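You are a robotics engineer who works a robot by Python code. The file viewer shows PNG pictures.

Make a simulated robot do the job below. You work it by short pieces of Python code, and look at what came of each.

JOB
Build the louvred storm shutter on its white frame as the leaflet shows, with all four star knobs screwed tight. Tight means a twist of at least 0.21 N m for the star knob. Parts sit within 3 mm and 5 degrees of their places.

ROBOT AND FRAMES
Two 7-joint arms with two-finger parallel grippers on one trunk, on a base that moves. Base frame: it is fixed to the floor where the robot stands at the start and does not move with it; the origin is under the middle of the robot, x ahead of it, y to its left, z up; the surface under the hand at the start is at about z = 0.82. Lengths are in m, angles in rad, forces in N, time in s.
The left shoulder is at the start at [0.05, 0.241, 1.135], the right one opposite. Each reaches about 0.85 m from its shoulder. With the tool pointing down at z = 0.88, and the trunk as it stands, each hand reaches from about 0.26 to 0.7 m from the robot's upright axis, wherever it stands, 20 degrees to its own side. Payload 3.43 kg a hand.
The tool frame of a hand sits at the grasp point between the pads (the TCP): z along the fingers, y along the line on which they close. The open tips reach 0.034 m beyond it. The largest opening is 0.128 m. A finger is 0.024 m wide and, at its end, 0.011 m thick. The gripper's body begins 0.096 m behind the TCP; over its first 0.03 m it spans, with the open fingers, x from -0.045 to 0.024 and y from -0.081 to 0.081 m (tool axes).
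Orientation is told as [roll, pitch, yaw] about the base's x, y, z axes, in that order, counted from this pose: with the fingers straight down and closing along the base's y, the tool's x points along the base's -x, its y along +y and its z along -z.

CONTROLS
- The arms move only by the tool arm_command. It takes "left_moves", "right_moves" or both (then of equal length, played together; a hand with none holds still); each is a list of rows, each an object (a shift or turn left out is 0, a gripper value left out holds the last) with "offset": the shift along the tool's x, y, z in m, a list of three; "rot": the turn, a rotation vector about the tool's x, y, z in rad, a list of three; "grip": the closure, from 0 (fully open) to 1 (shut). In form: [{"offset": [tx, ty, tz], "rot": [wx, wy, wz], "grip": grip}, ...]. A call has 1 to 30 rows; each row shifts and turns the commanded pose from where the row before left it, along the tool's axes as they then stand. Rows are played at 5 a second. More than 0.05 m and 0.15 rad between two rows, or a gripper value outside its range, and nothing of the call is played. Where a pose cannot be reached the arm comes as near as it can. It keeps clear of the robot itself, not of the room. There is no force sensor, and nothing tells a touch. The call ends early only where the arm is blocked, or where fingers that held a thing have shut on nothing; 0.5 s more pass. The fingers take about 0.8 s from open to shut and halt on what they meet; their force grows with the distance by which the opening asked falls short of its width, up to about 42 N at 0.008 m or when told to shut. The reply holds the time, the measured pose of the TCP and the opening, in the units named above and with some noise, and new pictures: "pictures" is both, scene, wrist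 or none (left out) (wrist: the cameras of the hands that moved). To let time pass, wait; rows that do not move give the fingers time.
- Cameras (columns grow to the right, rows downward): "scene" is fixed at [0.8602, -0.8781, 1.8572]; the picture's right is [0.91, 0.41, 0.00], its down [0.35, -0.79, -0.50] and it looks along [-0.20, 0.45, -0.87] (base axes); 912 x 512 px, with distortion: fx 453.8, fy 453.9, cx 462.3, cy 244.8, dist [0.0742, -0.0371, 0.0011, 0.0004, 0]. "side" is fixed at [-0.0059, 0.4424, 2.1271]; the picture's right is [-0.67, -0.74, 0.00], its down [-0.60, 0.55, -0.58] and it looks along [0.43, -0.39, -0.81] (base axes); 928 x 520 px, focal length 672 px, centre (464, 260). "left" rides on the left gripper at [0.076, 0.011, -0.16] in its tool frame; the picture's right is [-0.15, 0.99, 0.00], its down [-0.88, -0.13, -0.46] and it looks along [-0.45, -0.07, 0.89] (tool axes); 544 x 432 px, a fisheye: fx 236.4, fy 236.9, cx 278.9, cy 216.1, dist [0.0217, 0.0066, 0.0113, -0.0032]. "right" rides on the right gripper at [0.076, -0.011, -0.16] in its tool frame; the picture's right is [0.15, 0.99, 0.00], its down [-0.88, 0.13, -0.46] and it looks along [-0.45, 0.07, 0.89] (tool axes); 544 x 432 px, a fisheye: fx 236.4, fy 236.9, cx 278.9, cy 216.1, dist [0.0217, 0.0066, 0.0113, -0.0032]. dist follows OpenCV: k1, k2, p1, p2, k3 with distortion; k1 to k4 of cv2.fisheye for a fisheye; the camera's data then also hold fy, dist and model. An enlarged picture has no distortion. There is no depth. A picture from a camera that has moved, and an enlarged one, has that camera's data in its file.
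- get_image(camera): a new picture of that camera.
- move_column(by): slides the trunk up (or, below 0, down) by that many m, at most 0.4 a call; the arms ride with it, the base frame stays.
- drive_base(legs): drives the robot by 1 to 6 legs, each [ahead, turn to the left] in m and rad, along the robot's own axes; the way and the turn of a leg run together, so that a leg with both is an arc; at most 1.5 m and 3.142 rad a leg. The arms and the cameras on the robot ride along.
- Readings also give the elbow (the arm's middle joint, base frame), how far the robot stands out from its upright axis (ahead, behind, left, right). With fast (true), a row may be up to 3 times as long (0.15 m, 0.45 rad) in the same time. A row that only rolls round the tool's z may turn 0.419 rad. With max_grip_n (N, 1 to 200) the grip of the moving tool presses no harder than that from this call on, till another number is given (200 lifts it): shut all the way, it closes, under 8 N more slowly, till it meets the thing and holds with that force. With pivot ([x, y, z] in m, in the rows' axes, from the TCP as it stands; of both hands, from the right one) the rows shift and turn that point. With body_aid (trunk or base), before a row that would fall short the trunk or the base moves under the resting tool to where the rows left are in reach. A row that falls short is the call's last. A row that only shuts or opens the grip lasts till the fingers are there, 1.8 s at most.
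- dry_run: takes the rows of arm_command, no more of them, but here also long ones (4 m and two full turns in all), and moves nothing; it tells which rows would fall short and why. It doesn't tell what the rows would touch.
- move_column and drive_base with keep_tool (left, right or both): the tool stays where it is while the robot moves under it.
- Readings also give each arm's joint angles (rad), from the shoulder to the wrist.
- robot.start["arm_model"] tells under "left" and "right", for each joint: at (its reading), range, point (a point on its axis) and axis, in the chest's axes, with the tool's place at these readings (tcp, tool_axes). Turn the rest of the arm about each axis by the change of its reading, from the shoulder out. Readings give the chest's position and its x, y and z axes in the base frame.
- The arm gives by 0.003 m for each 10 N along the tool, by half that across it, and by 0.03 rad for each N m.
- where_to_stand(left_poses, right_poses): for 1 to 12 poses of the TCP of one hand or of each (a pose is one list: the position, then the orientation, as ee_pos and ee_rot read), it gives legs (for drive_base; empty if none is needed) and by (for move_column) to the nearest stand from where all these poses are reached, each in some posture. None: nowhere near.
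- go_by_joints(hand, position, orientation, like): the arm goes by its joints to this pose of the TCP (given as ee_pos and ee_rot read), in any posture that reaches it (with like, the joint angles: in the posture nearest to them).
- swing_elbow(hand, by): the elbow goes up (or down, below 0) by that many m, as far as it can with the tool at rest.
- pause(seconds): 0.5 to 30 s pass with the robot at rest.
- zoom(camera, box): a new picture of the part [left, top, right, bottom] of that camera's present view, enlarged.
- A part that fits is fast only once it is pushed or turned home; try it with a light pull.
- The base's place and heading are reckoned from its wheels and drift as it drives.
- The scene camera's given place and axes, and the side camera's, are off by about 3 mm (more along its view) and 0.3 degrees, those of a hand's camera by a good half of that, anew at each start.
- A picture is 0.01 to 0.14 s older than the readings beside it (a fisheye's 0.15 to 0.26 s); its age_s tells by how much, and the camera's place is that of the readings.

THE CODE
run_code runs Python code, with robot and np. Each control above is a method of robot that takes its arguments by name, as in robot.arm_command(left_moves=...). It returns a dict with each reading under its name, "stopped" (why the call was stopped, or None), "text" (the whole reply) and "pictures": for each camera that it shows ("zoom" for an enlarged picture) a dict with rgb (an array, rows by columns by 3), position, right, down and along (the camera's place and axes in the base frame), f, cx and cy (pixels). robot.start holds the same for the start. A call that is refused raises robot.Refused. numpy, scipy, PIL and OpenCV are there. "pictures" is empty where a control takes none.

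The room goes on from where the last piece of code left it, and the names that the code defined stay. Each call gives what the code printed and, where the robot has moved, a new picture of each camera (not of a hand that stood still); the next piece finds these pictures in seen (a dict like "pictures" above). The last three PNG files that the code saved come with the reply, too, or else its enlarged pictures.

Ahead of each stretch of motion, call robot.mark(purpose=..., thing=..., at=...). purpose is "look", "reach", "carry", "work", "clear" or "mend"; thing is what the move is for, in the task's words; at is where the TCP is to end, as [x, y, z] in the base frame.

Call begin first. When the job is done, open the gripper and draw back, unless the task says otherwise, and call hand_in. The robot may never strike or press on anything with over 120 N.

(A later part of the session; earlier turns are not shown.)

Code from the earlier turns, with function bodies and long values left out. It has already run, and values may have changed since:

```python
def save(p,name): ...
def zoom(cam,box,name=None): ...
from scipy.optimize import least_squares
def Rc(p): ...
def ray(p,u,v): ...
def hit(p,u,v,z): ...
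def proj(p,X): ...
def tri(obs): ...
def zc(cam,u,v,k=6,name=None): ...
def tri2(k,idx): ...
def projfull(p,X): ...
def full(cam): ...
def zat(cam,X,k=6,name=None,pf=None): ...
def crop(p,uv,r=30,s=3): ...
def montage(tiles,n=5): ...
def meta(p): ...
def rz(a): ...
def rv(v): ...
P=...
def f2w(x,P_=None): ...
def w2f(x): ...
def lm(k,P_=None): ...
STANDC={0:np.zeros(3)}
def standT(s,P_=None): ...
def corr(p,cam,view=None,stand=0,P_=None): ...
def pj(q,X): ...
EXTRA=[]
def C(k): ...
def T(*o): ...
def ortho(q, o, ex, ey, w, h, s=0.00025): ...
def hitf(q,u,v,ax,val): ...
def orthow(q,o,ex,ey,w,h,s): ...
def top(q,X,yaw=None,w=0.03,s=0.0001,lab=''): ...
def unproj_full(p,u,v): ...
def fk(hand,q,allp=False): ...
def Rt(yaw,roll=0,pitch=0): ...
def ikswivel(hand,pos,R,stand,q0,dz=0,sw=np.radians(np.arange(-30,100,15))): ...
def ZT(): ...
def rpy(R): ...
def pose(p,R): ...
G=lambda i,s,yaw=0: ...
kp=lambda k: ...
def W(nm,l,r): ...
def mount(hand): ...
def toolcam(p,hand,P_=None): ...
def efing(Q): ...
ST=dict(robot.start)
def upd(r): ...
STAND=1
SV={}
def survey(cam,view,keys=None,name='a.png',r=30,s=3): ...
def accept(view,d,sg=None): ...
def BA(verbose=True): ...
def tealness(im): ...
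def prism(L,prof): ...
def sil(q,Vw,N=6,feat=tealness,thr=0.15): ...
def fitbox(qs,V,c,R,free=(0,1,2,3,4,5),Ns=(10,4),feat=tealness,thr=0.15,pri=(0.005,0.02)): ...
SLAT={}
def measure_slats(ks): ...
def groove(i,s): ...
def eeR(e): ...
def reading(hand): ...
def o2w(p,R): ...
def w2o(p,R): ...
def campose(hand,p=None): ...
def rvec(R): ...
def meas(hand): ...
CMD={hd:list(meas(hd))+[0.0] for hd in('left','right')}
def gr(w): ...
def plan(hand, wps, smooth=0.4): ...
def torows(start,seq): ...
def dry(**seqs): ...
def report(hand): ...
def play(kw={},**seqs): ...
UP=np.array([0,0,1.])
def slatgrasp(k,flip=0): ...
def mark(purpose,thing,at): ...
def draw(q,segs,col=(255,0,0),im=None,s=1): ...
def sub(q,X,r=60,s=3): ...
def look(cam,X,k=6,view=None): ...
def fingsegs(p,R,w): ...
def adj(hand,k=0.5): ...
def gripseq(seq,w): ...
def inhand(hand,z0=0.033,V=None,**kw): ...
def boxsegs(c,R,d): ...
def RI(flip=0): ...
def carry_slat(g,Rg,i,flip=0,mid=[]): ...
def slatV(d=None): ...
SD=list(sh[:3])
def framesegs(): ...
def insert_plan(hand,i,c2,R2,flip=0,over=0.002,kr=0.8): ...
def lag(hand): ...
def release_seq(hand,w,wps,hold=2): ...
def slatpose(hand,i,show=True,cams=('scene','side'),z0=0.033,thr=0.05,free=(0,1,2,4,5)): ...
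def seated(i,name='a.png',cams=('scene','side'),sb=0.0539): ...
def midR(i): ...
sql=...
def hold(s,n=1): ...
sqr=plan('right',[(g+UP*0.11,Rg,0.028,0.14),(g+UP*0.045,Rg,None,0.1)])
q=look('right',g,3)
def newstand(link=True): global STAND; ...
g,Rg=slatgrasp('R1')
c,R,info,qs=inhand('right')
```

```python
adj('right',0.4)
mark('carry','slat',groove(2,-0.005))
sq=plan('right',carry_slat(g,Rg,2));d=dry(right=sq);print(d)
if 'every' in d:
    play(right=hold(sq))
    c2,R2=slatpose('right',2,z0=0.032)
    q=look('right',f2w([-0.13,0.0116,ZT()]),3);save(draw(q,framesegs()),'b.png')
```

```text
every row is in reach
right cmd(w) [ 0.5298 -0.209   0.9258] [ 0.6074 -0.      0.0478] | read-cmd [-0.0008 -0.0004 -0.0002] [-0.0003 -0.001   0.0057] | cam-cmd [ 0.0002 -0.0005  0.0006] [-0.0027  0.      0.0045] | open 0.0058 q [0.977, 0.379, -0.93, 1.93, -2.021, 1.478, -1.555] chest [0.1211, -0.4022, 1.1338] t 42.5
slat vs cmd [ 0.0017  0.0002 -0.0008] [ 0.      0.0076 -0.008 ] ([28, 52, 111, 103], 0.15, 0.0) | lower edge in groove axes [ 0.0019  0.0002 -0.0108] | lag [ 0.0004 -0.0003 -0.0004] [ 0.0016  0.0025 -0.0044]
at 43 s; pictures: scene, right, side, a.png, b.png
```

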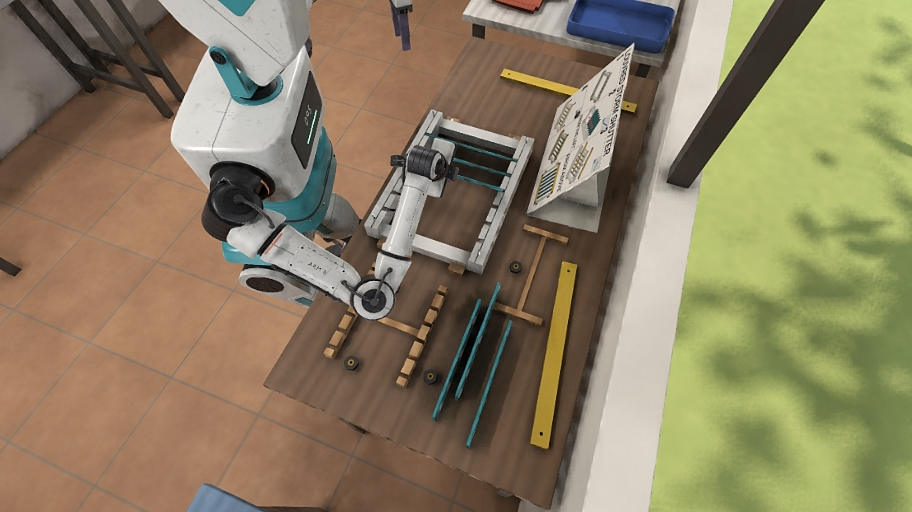

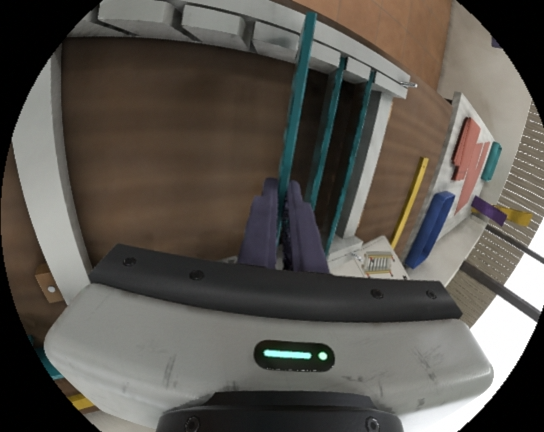

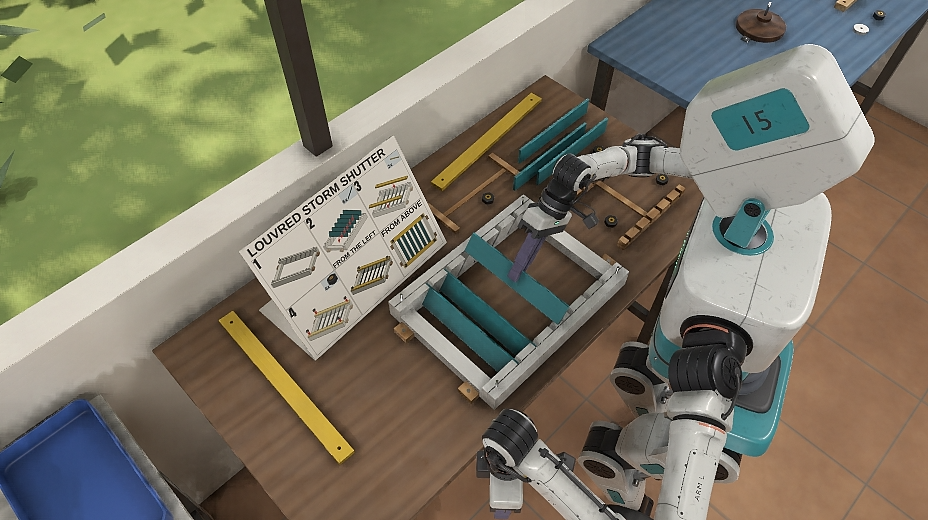

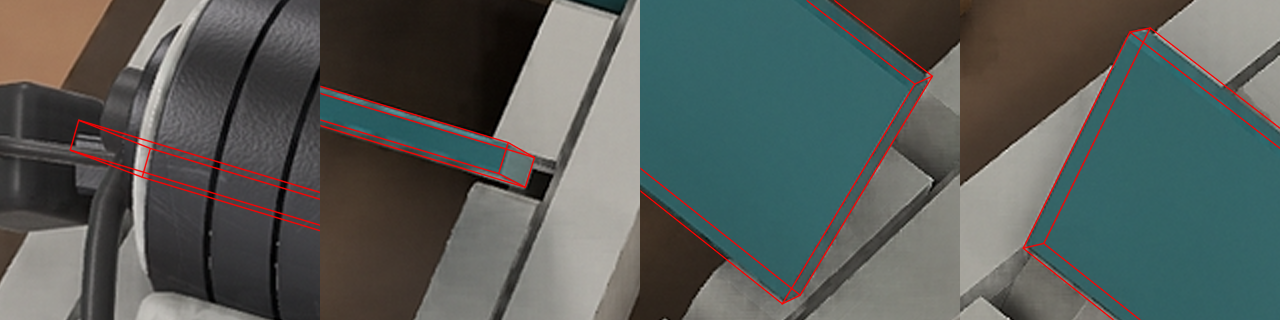

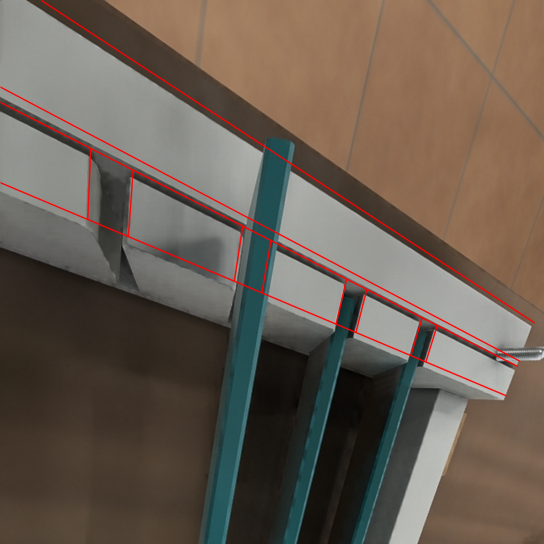

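```python
def slatpose(hand,i,show=True,cams=('scene','side'),z0=0.033,thr=0.05,free=(0,1,2,4,5)):
    pw,Rw=o2w(*CMD[hand][:2]);c=pw+Rw[:,2]*z0;qs=[];ends=[];use=[]
    for cam in cams:
        for sx in(1,-1):
            X=c+Rw[:,0]*0.13*sx;q=look(cam,X);qs.append(q);ends.append(X)
            if (tealness(crop(q,pj(q,X),12,1))>0.2).mean()>0.15: use.append(q)
    c2,R2,info=fitbox(use,slatV(),c,Rw@rv(lag(hand)[1]),free=free,Ns=(8,5,4),pri=(0.001,0.002),thr=thr)
    Ri=RI(0);e=Ri.T@(c2+R2[:,2]*0.025-groove(i,0))
    print('slat vs cmd',Rw.T@(c2-c),rvec(Rw.T@R2),info,'| lower edge in groove axes',e,'| lag',*lag(hand))
    if show: save(montage([draw(sub(q,X,80,2),boxsegs(c2,R2,SD)) for q,X in zip(qs,ends)],4),'a.png')
    return c2,R2
c2,R2=slatpose('right',2,False,z0=0.032)
mark('work','slat',groove(2,-0.003))
play(right=plan('right',insert_plan('right',2,c2,R2,over=0.002,kr=0.7),0.25));print(lag('right'))
seated(2)
```

```text
slat vs cmd [ 0.0017  0.0002 -0.0008] [ 0.0016  0.0075 -0.0082] ([52, 111, 103], 0.13, -0.0) | lower edge in groove axes [ 0.0019  0.0001 -0.0108] | lag [ 0.0004 -0.0003 -0.0004] [ 0.0016  0.0025 -0.0044]
right cmd(w) [ 0.5296 -0.1711  0.871 ] [ 0.6074 -0.0011  0.0401] | read-cmd [-0.0009 -0.0007  0.0019] [ 0.0017 -0.0029  0.0024] | cam-cmd [-0.0014 -0.0028  0.003 ] [ 0.001  -0.0025  0.0032] | open 0.0058 q [0.923, 0.298, -1.028, 1.801, -2.14, 1.358, -1.59] chest [0.1209, -0.4023, 1.1339] t 44.6
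(array([ 0.0012, -0.    , -0.0029]), array([-0.0013, -0.0006, -0.0038]))
at 45 s; pictures: scene, right, side, a.png
```

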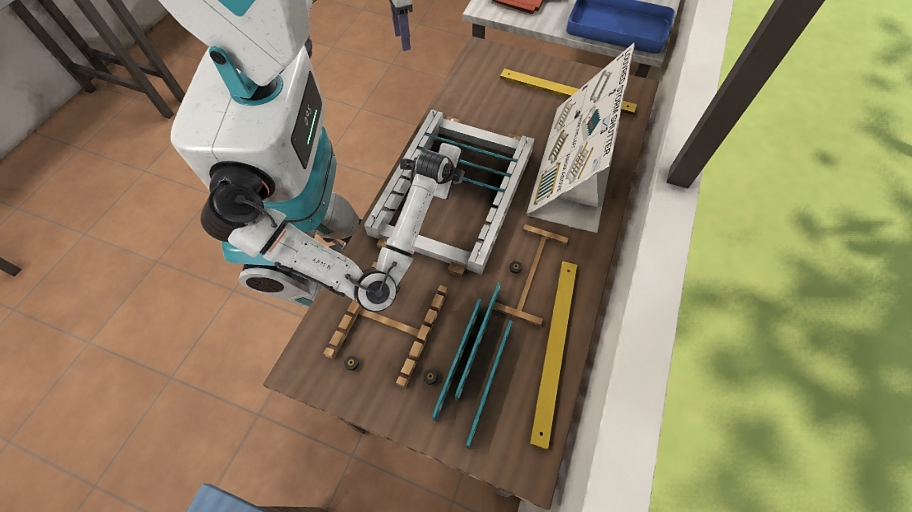

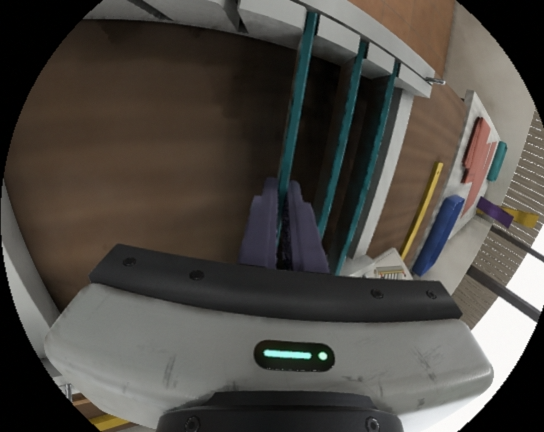

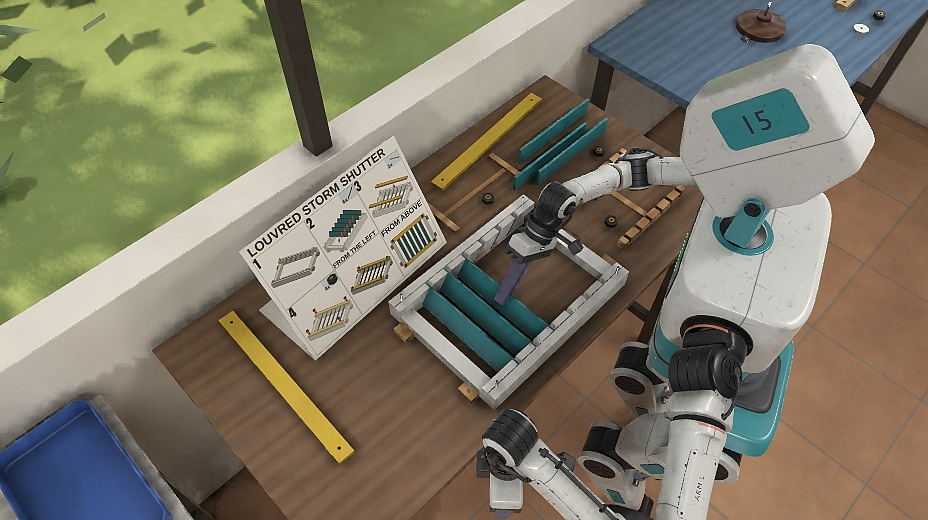

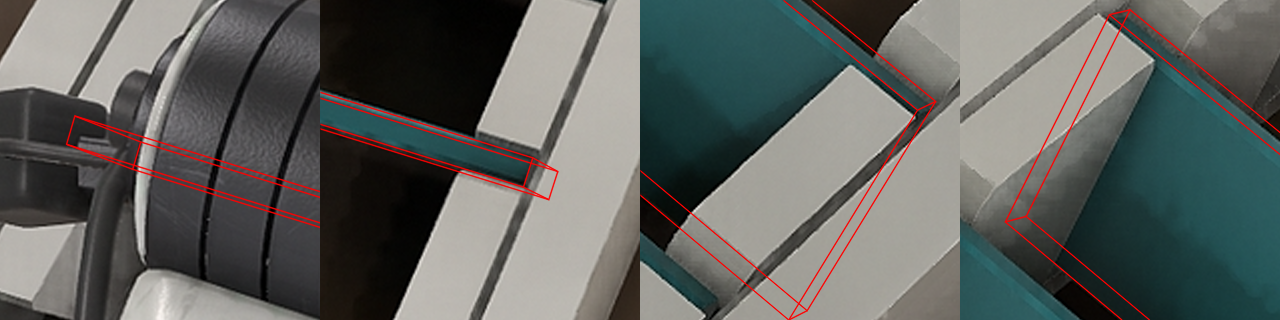

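```python
def to_next(k,w=0.026,stop=0.0):
    pw,Rw=o2w(*CMD['right'][:2]);g,Rg=slatgrasp(k)
    d=rvec(Rw.T@Rg)
    sq=release_seq('right',0.024,[(pw-Rw[:,2]*0.05,Rw,None,0.14),(pw-Rw[:,2]*0.12,Rw@rv(d*0.1),None,0.22),(g+UP*0.095,Rg,w,0.23),(g+UP*0.045,Rg,None,0.14),(g+UP*stop,Rg,None,0.09)],2)
    return sq,g,Rg
sq,g,Rg=to_next('R4');d=dry(right=sq);print(d,len(sq))
if 'every' in d:
    mark('reach','slat',g)
    play(right=gripseq(sq,0))
    c,R,info,qs=inhand('right');print(c,rvec(R),info)
    survey('right','right4',name='a.png')
```

```text
every row is in reach 23
right cmd(w) [ 0.8222 -0.6373  0.8773] [ 0.      0.     -1.5229] | read-cmd [0.0001 0.0002 0.001 ] [ 0.0021 -0.0019 -0.0006] | cam-cmd [ 0.0011 -0.0006  0.0008] [ 0.0027  0.0005 -0.0007] | open 0.0058 q [1.264, 0.874, -1.037, 0.99, -1.897, 1.702, -1.189] chest [0.1211, -0.4022, 1.1343] t 51.1
[-0.0016  0.0001  0.033 ] [ 0.      0.     -0.0011] ([78, 45, 39], 0.11, 0.07)
at 51 s; pictures: scene, right, side, a.png
```

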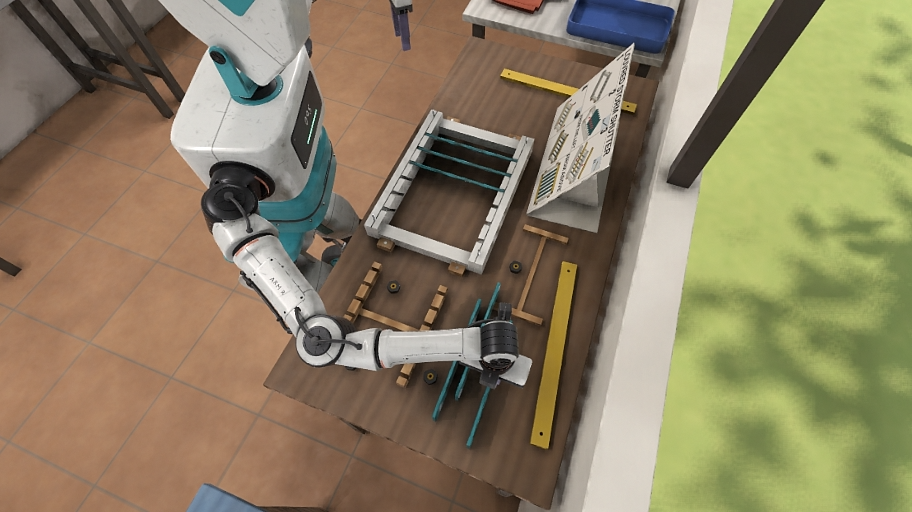

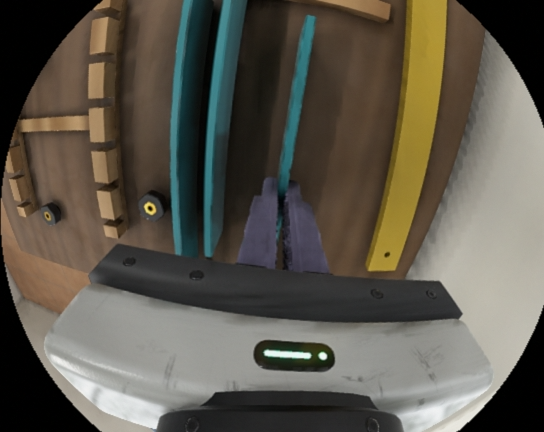

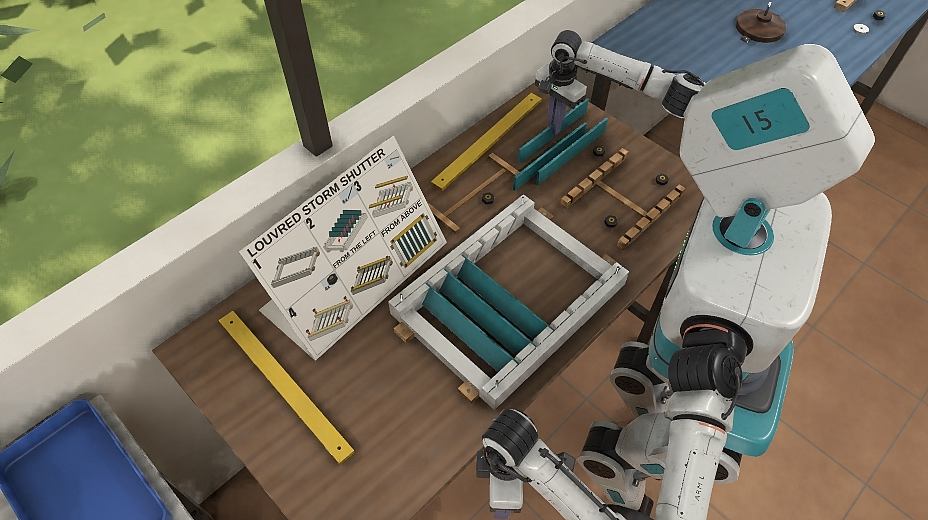

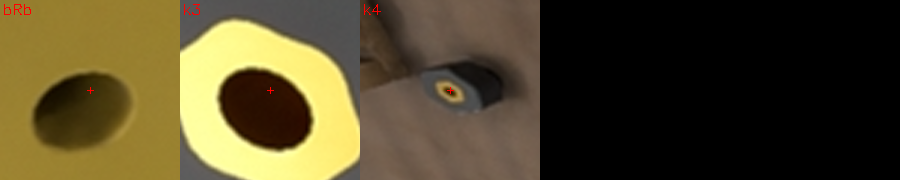

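```python
accept('right4',{'bRb':(82,110.5),'k3':(266,109.5),'k4':(449.5,92.5)},0.6)
def carry_to(i,cin):
    wp=carry_slat(g,Rg,i);off=RI()@np.array([-cin[0],0,0])
    wp=wp[:-2]+[(w[0]+off,)+w[1:] for w in wp[-2:]]
    sq=plan('right',wp);d=dry(right=sq);print(d)
    assert 'every' in d
    mark('carry','slat',groove(i,-0.005))
    play(right=hold(sq))
    return slatpose('right',i)
adj('right',0.4)
c2,R2=carry_to(3,c)
survey('right','right5',name='b.png');
```

```text
every row is in reach
right cmd(w) [ 0.531  -0.2652  0.9258] [ 0.6074 -0.      0.0478] | read-cmd [-0.0031  0.0005 -0.0014] [-0.0042 -0.0042  0.0006] | cam-cmd [-0.0029 -0.0003 -0.0005] [-0.0036 -0.0034  0.0021] | open 0.0058 q [1.11, 0.653, -1.1, 2.084, -1.857, 1.292, -1.501] chest [0.1211, -0.4022, 1.1339] t 55.6
slat vs cmd [0.0014 0.0004 0.002 ] [ 0.004  -0.0037 -0.0069] ([55, 113, 102], 0.14, 0.01) | lower edge in groove axes [ 0.0028  0.0003 -0.007 ] | lag [ 0.003  -0.0003  0.0009] [ 0.004  -0.0022 -0.0032]
at 56 s; pictures: scene, right, side, a.png, b.png
```

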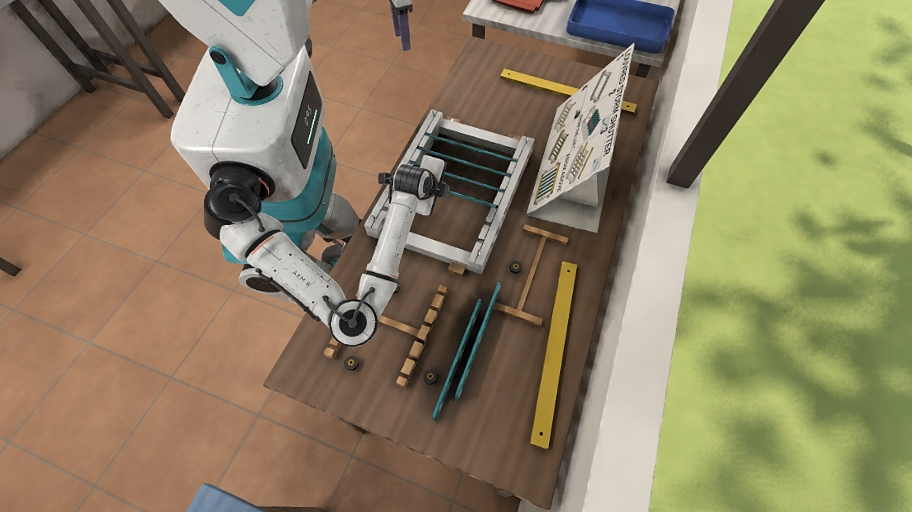

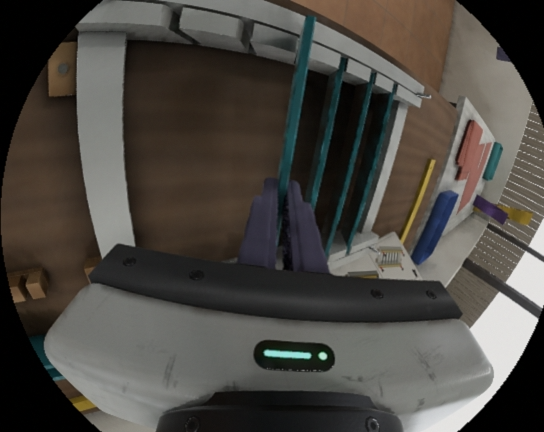

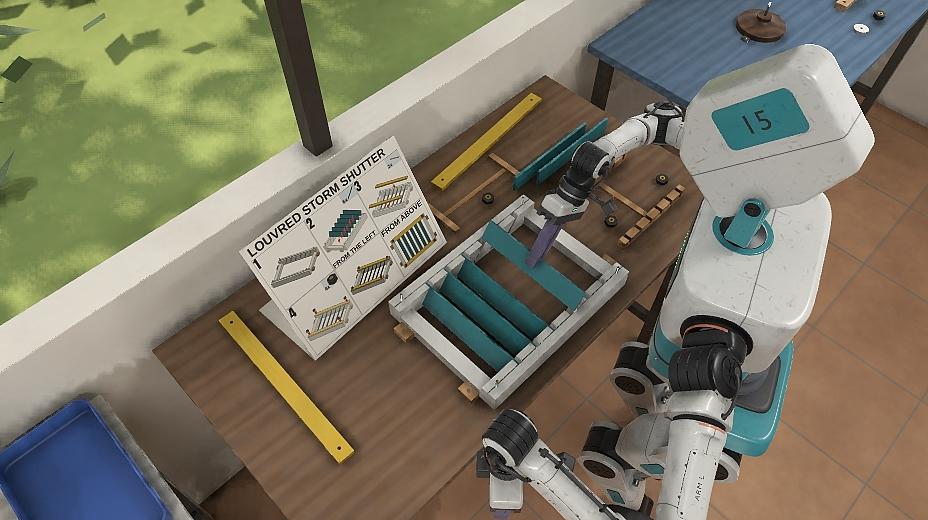

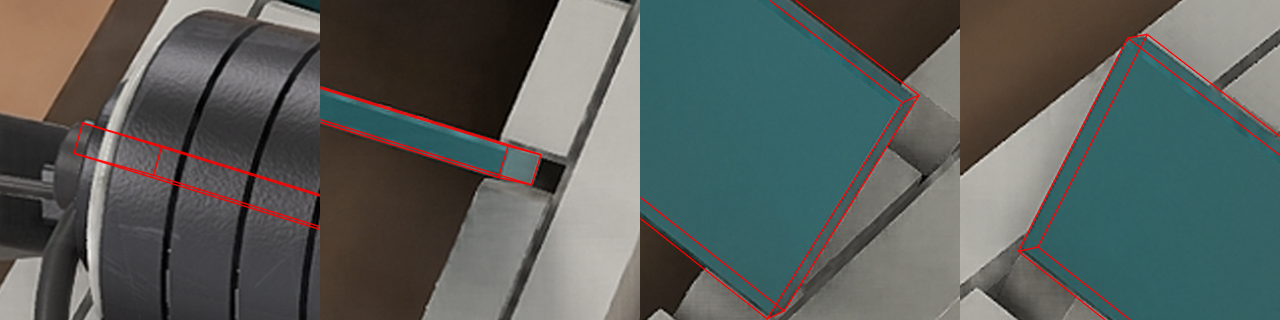

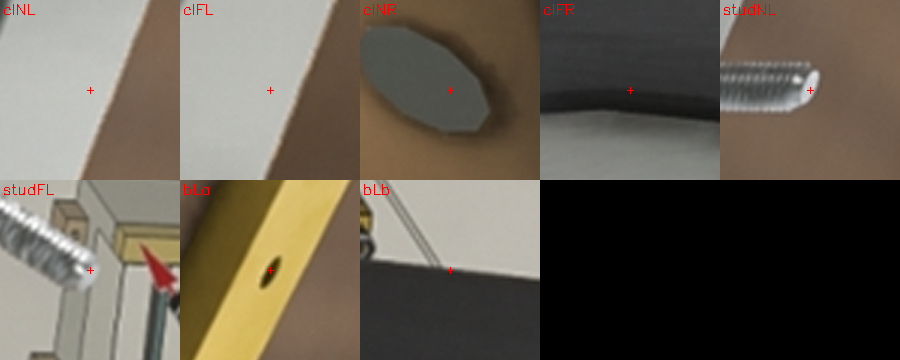

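```python
accept('right5',{'clNR':(424,79),'studNL':(810,87),'bLa':(270,272.5)},0.9)
LOG={'left':[],'right':[]}
def adj(hand,k=None):
    p,R=meas(hand);L=LOG[hand];L.append([CMD[hand][0].copy(),CMD[hand][1].copy(),p,R]);c0=CMD[hand][0].copy()
    def res(x):
        Rd=rv(x[3:]);r=[]
        for j,(pc,Rc_,pm,Rm) in enumerate(L):
            w=0.85**(len(L)-1-j);r+=list(w*(Rd@(pc-c0)+c0+x[:3]-pm)/0.0008)+list(w*rvec(Rd@Rc_@Rm.T)/0.003)
        return np.r_[r,x[:3]/0.002,x[3:]/0.004]
    x=least_squares(res,np.zeros(6)).x;Rd=rv(x[3:])
    for l in L+[CMD[hand]]: l[0]=Rd@(l[0]-c0)+c0+x[:3];l[1]=Rd@l[1]
    print('adj',x)
adj('right')
mark('work','slat',groove(3,-0.003))
play(right=plan('right',insert_plan('right',3,c2,R2,over=0.002,kr=0.7),0.25));print(lag('right'))
seated(3)
```

```text
adj [-0.0026  0.0001 -0.0008 -0.0025 -0.0024  0.0009]
right cmd(w) [ 0.5297 -0.2296  0.8731] [0.6074 0.0033 0.0459] | read-cmd [ 0.0015 -0.      0.0014] [-0.0004 -0.0003  0.0026] | cam-cmd [ 0.002  -0.0001  0.0028] [0.001  0.0001 0.0019] | open 0.0058 q [1.044, 0.553, -1.18, 1.96, -1.977, 1.206, -1.529] chest [0.1208, -0.4024, 1.1339] t 57.5
(array([-0.0017,  0.0011, -0.0018]), array([-0.0003,  0.0012, -0.0019]))
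at 58 s; pictures: scene, right, side, a.png
```

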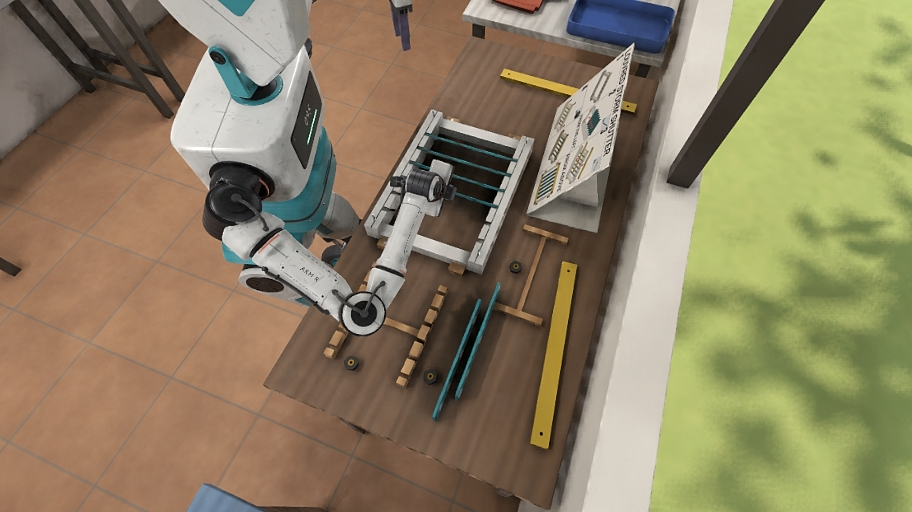

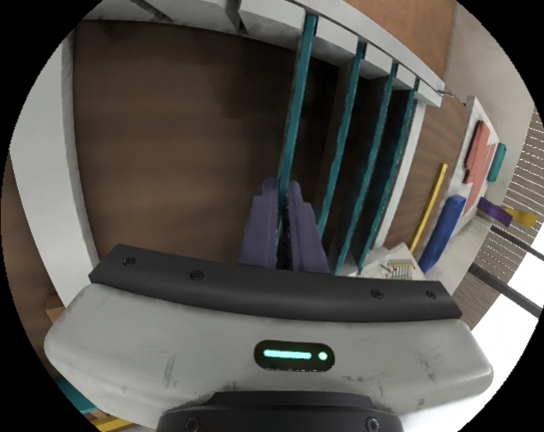

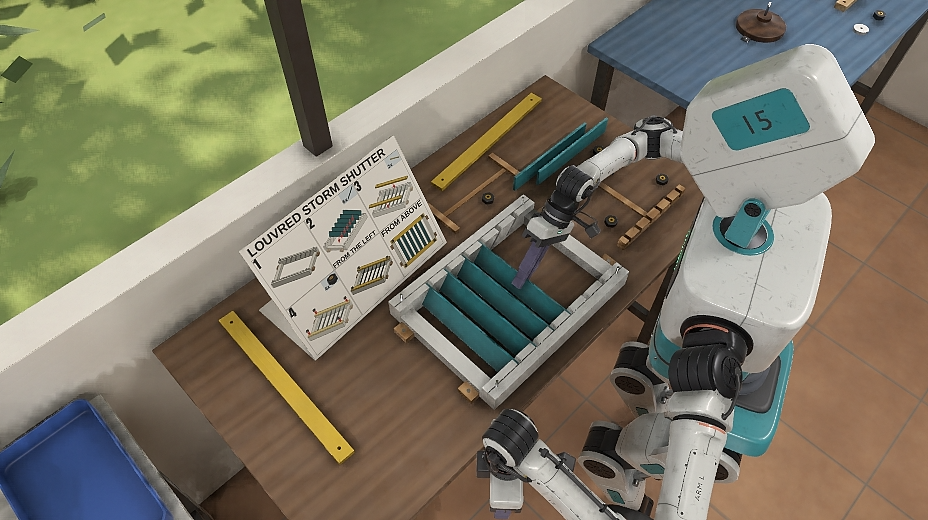

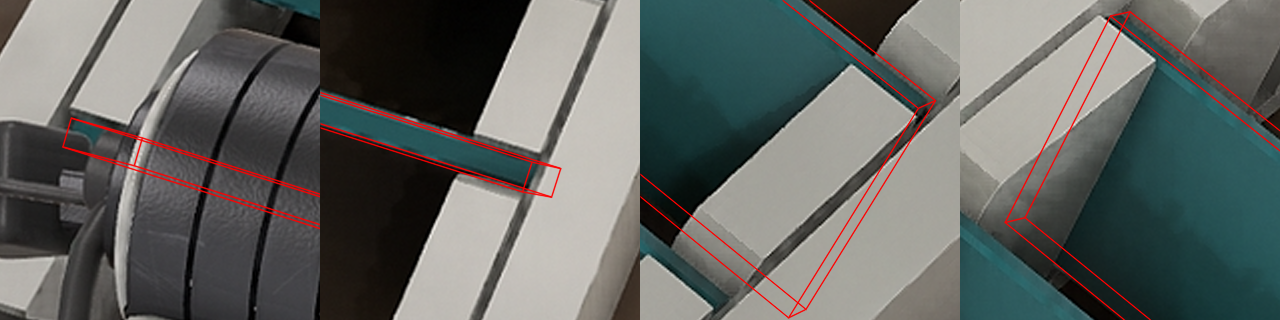

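```python
BA(False);measure_slats(['R2','R3']);print(P['stand2'],P['cam_right'],P['stud'],P['frame'])
sq,g,Rg=to_next('R3',0.0155,0.042);d=dry(right=sq);print(d,len(sq))
if 'every' in d:
    mark('reach','slat',g)
    play(right=hold(sq))
    adj('right')
    c,R,info,qs=inhand('right',0.075);print(c,rvec(R),info)
    save(np.hstack([draw(q,boxsegs(c,R,SD)) for q in qs[::2]]),'a.png')
```

```text
rms 0.4416186151432393 bad []
R2 (array([ 0.7365, -0.6177,  0.8443]), np.float64(-1.5230157498266779)) ([33, 28, 27, 66, 42], 0.12, -0.04)
R3 (array([ 0.7626, -0.56  ,  0.8441]), np.float64(-1.5228001634191972)) ([20, 40, 67, 75], 0.22, -0.13)
[ 0.0089 -0.0042  0.0013] [-0.0004  0.0006  0.0031  0.0006 -0.0038 -0.0038] [0.1438 0.1965 0.8949] [ 0.5284 -0.1823  0.048 ]
every row is in reach 21
right cmd(w) [ 0.7626 -0.56    0.9191] [ 0.      0.     -1.5228] | read-cmd [ 0.0024 -0.0016 -0.0007] [ 0.004  -0.0008 -0.0009] | cam-cmd [ 0.0016 -0.002  -0.001 ] [0.0065 0.0004 0.0008] | open 0.0149 q [1.344, 0.923, -1.15, 1.358, -1.752, 1.768, -0.843] chest [0.1211, -0.4022, 1.1342] t 62.6
adj [ 0.001  -0.0009 -0.0007  0.0019 -0.0005  0.0006]
[ 0.0002 -0.0019  0.075 ] [ 0.      0.     -0.0016] ([74, 90, 84], 0.82, -0.79)
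at 63 s; pictures: scene, right, side, a.png
```

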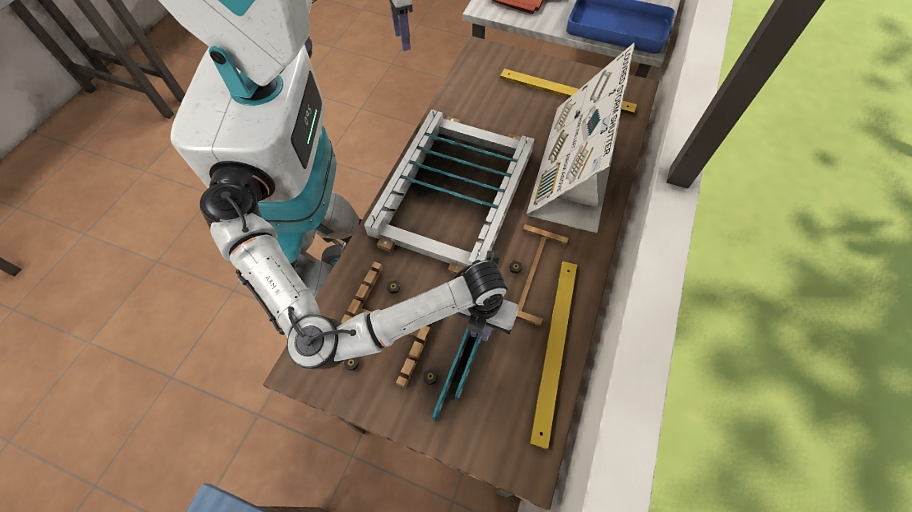

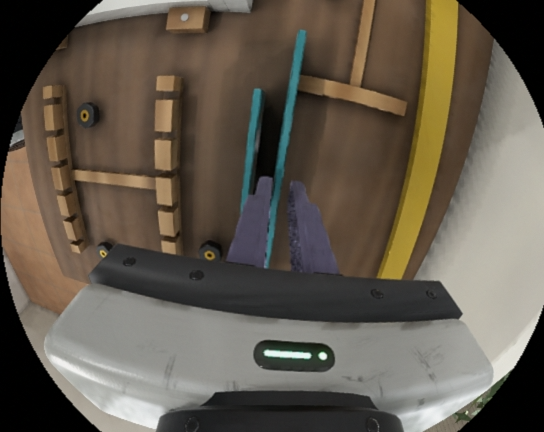

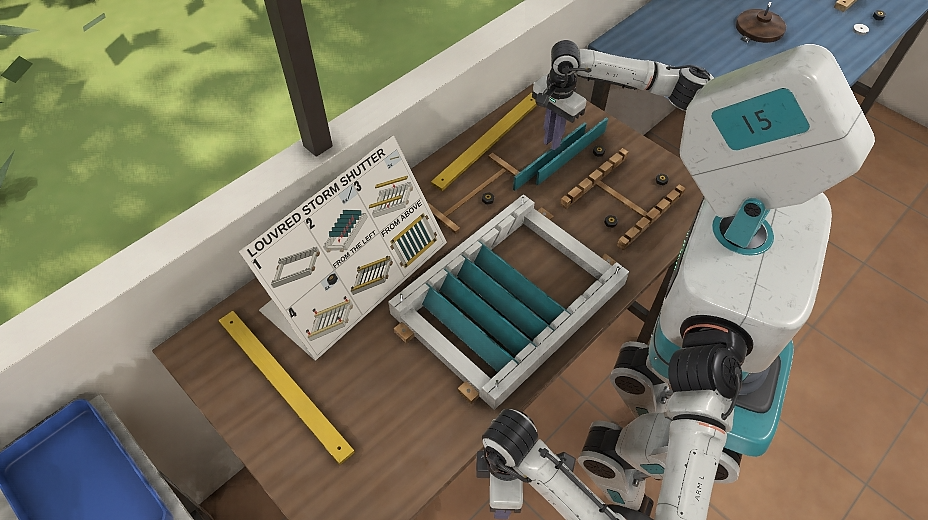

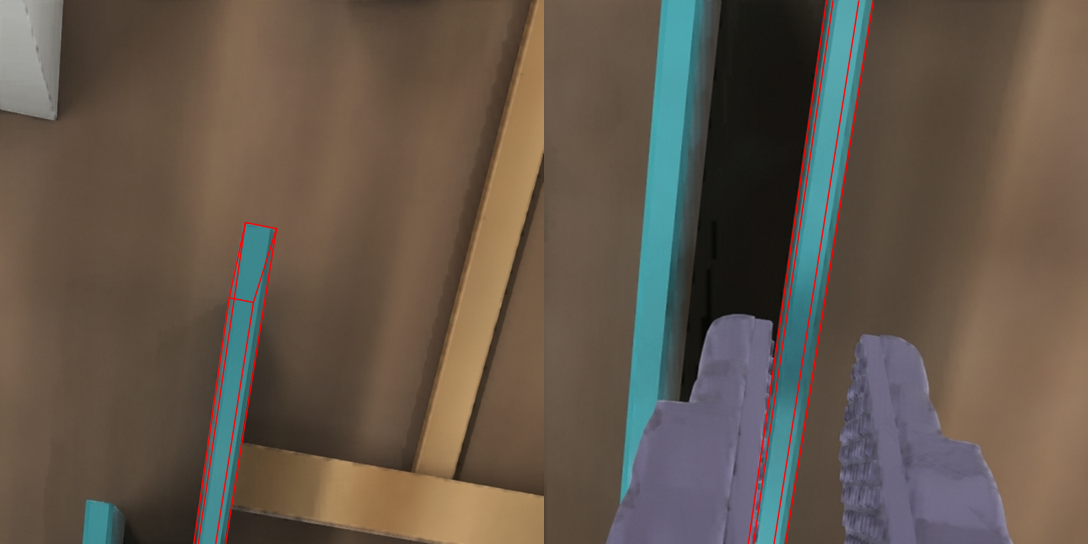

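```python
pw,Rw=o2w(*CMD['right'][:2]);gg=pw+Rw@np.array([0.0003,-0.002,0]);gg[2]=g[2];g=gg
mark('reach','slat',g)
play(right=gripseq(plan('right',[(g+UP*0.03,Rg,None,0.05),(g,Rg,None,0.07)],0.25),0))
c,R,info,qs=inhand('right');print(c,rvec(R),info)
assert abs(ST['right_opening']-0.0058)<0.001
adj('right')
c2,R2=carry_to(4,c)
```

```text
right cmd(w) [ 0.7616 -0.5607  0.8771] [ 0.      0.     -1.5228] | read-cmd [ 0.0009  0.0021 -0.0013] [-0.0029 -0.0031  0.0011] | cam-cmd [ 0.0022  0.002  -0.0007] [-0.0015 -0.0002  0.0004] | open 0.0057 q [1.271, 0.923, -1.173, 1.367, -1.782, 1.686, -0.836] chest [0.1211, -0.4022, 1.1342] t 64.7
[-0.0002  0.0001  0.033 ] [ 0.      0.     -0.0014] ([79, 56, 37], 0.15, -0.01)
adj [ 0.0008  0.0009 -0.0004  0.0001 -0.0005  0.0011]
every row is in reach
right cmd(w) [ 0.5349 -0.3213  0.9258] [0.6074 0.     0.048 ] | read-cmd [0.001  0.0023 0.    ] [-0.0025  0.0029 -0.0057] | cam-cmd [ 0.0013 -0.      0.0008] [-0.0025  0.0026 -0.0035] | open 0.0057 q [1.152, 0.878, -1.138, 2.185, -1.731, 1.199, -1.567] chest [0.1216, -0.4029, 1.1322] t 69.1
slat vs cmd [-0.0005  0.0011 -0.0008] [0.0024 0.0018 0.0021] ([54, 111, 105], 0.2, 0.0) | lower edge in groove axes [-0.0002  0.0011 -0.0098] | lag [-0.0012  0.0011  0.0003] [ 0.0024 -0.0003  0.0054]
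at 69 s; pictures: scene, right, side, a.png
```

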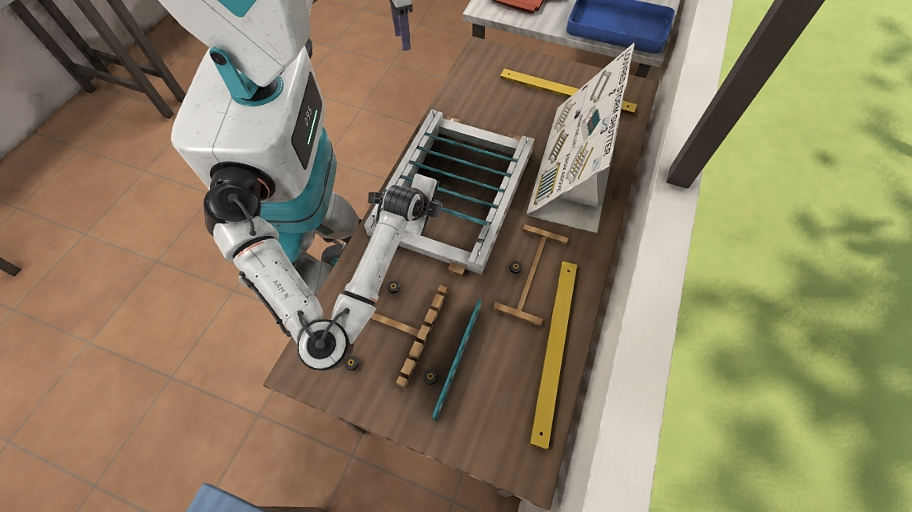

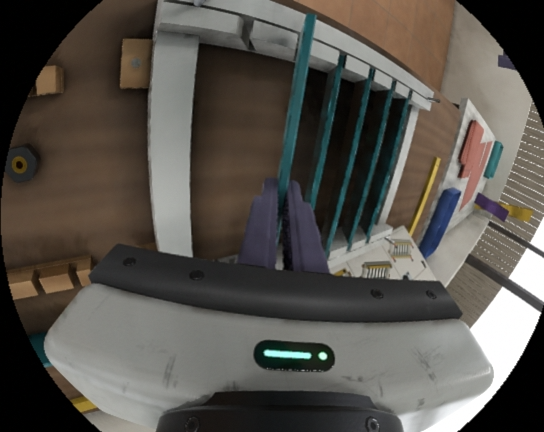

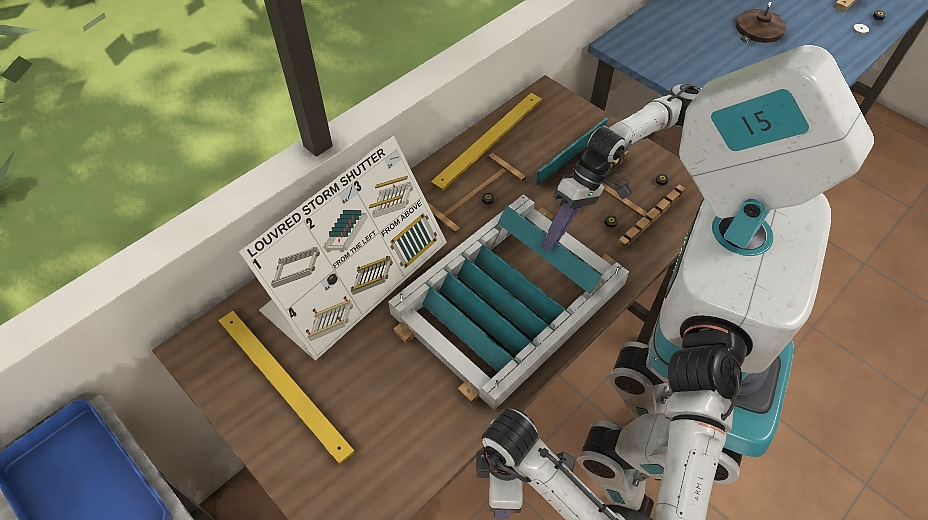

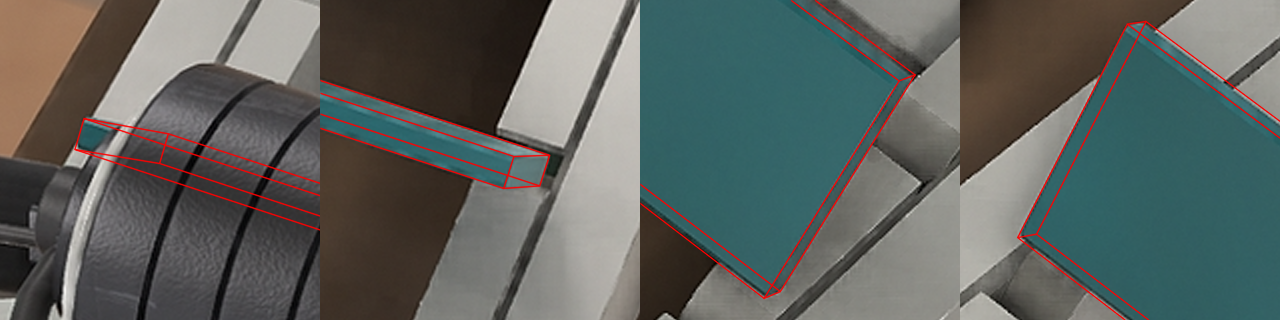

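```python
adj('right')
mark('work','slat',groove(4,-0.003))
play(right=plan('right',insert_plan('right',4,c2,R2,over=0.002,kr=0.7),0.25));print(lag('right'))
seated(4)
```

```text
adj [ 0.0006  0.0006  0.0002 -0.0006  0.001  -0.0016]
right cmd(w) [ 0.5334 -0.2843  0.8715] [ 0.6074 -0.0012  0.0473] | read-cmd [-0.0014 -0.0011  0.0012] [ 0.0036  0.0013 -0.0001] | cam-cmd [-0.0013 -0.0014  0.0012] [0.0032 0.0002 0.0004] | open 0.0057 q [1.066, 0.763, -1.225, 2.1, -1.902, 1.121, -1.552] chest [0.1214, -0.4031, 1.1323] t 71.3
(array([ 0.0014, -0.0003, -0.0017]), array([-0.0034,  0.0006,  0.0002]))
at 71 s; pictures: scene, right, side, a.png
```

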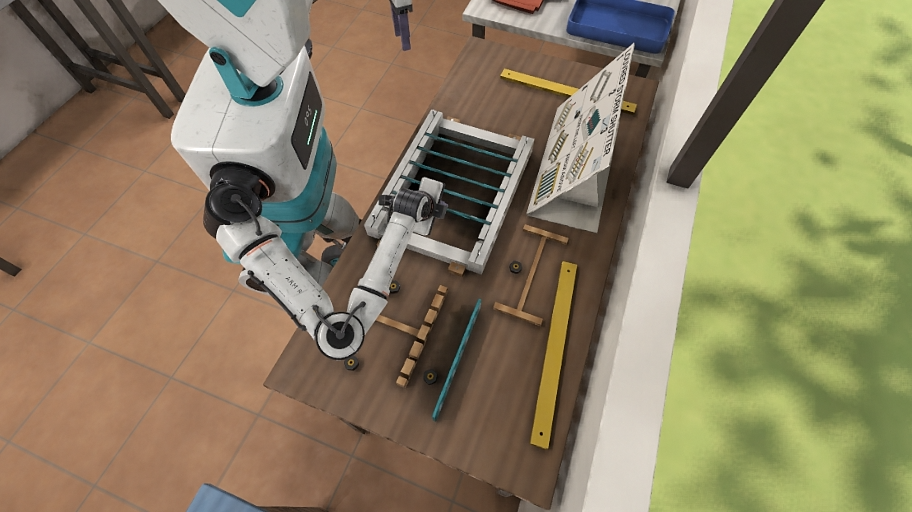

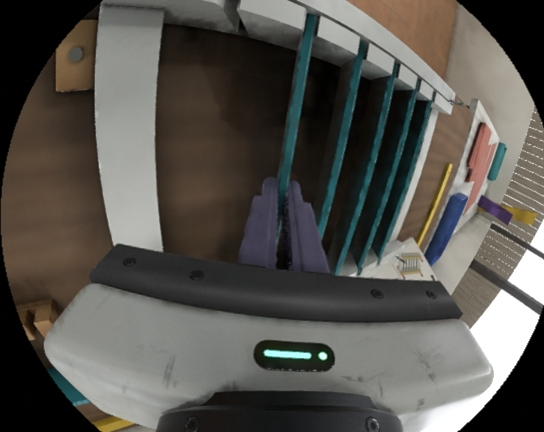

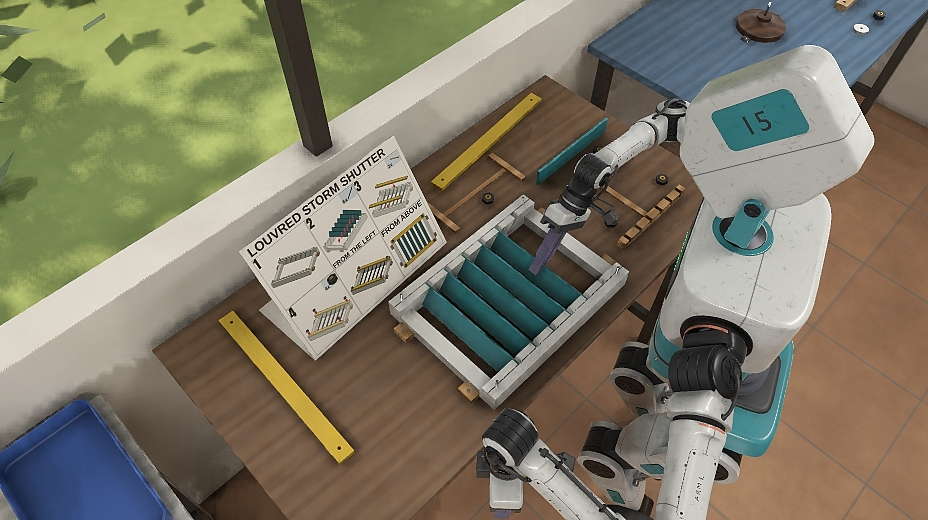

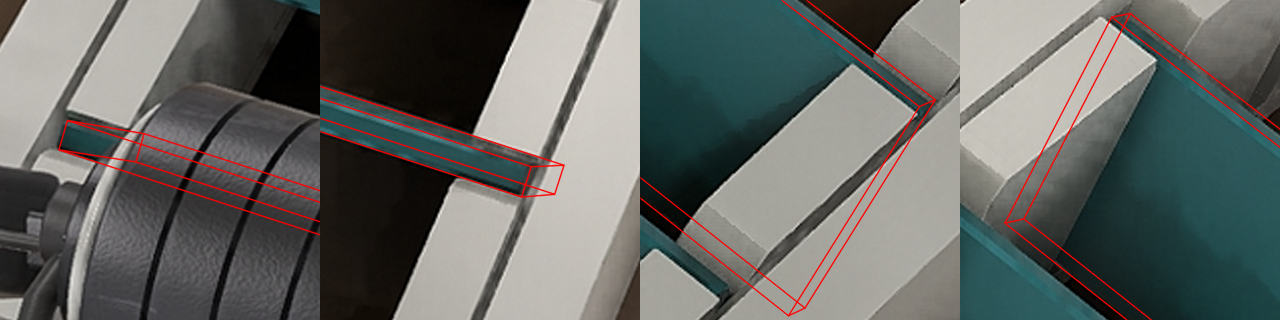

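```python
c0,y0=SLAT['R2']
cc,RR,info=fitbox([look(cam,c0+rz(y0)[:,0]*0.12*sx) for cam in('scene','side') for sx in(1,-1)],slatV(),c0,rz(y0),free=(0,1,5));print(cc-c0,info)
assert np.linalg.norm(cc-c0)<0.002
sq,g,Rg=to_next('R2');d=dry(right=sq);print(d,len(sq));assert 'every' in d
mark('reach','slat',g)
play(right=gripseq(sq,0))
c,R,info,qs=inhand('right');print(c,rvec(R),info)
assert abs(ST['right_opening']-0.0058)<0.001
adj('right')
c2,R2=carry_to(5,c)
```

```text
[-0. -0.  0.] ([34, 50, 100, 100], 0.18, -0.11)
every row is in reach 23
right cmd(w) [ 0.7365 -0.6177  0.8773] [ 0.     0.    -1.523] | read-cmd [-0.0004 -0.0006 -0.0002] [-0.0021  0.0019  0.0033] | cam-cmd [ 0.0004 -0.0001  0.0003] [0.0016 0.0022 0.0034] | open 0.0057 q [1.218, 1.121, -1.152, 1.52, -1.724, 1.663, -0.873] chest [0.1212, -0.4026, 1.1346] t 77.2
[0.    0.    0.033] [0.     0.     0.0011] ([93, 47, 37], 0.14, -0.05)
adj [ 0.0001 -0.0001  0.     -0.0002  0.0007  0.0005]
every row is in reach
right cmd(w) [ 0.5378 -0.3774  0.9258] [0.6074 0.     0.048 ] | read-cmd [-0.0002  0.0002 -0.0004] [ 0.0014  0.0051 -0.0007] | cam-cmd [ 0.0008 -0.0003  0.0007] [0.0014 0.0058 0.0018] | open 0.0057 q [1.084, 1.103, -1.086, 2.264, -1.62, 1.134, -1.716] chest [0.1208, -0.4033, 1.1355] t 81.5
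slat vs cmd [ 0.0003 -0.0011  0.0005] [-0.0017  0.0041  0.0007] ([58, 112, 106], 0.2, 0.17) | lower edge in groove axes [ 0.0004 -0.001  -0.0085] | lag [-0.0003  0.     -0.0001] [-0.0017  0.0047  0.0026]
at 82 s; pictures: scene, right, side, a.png
```

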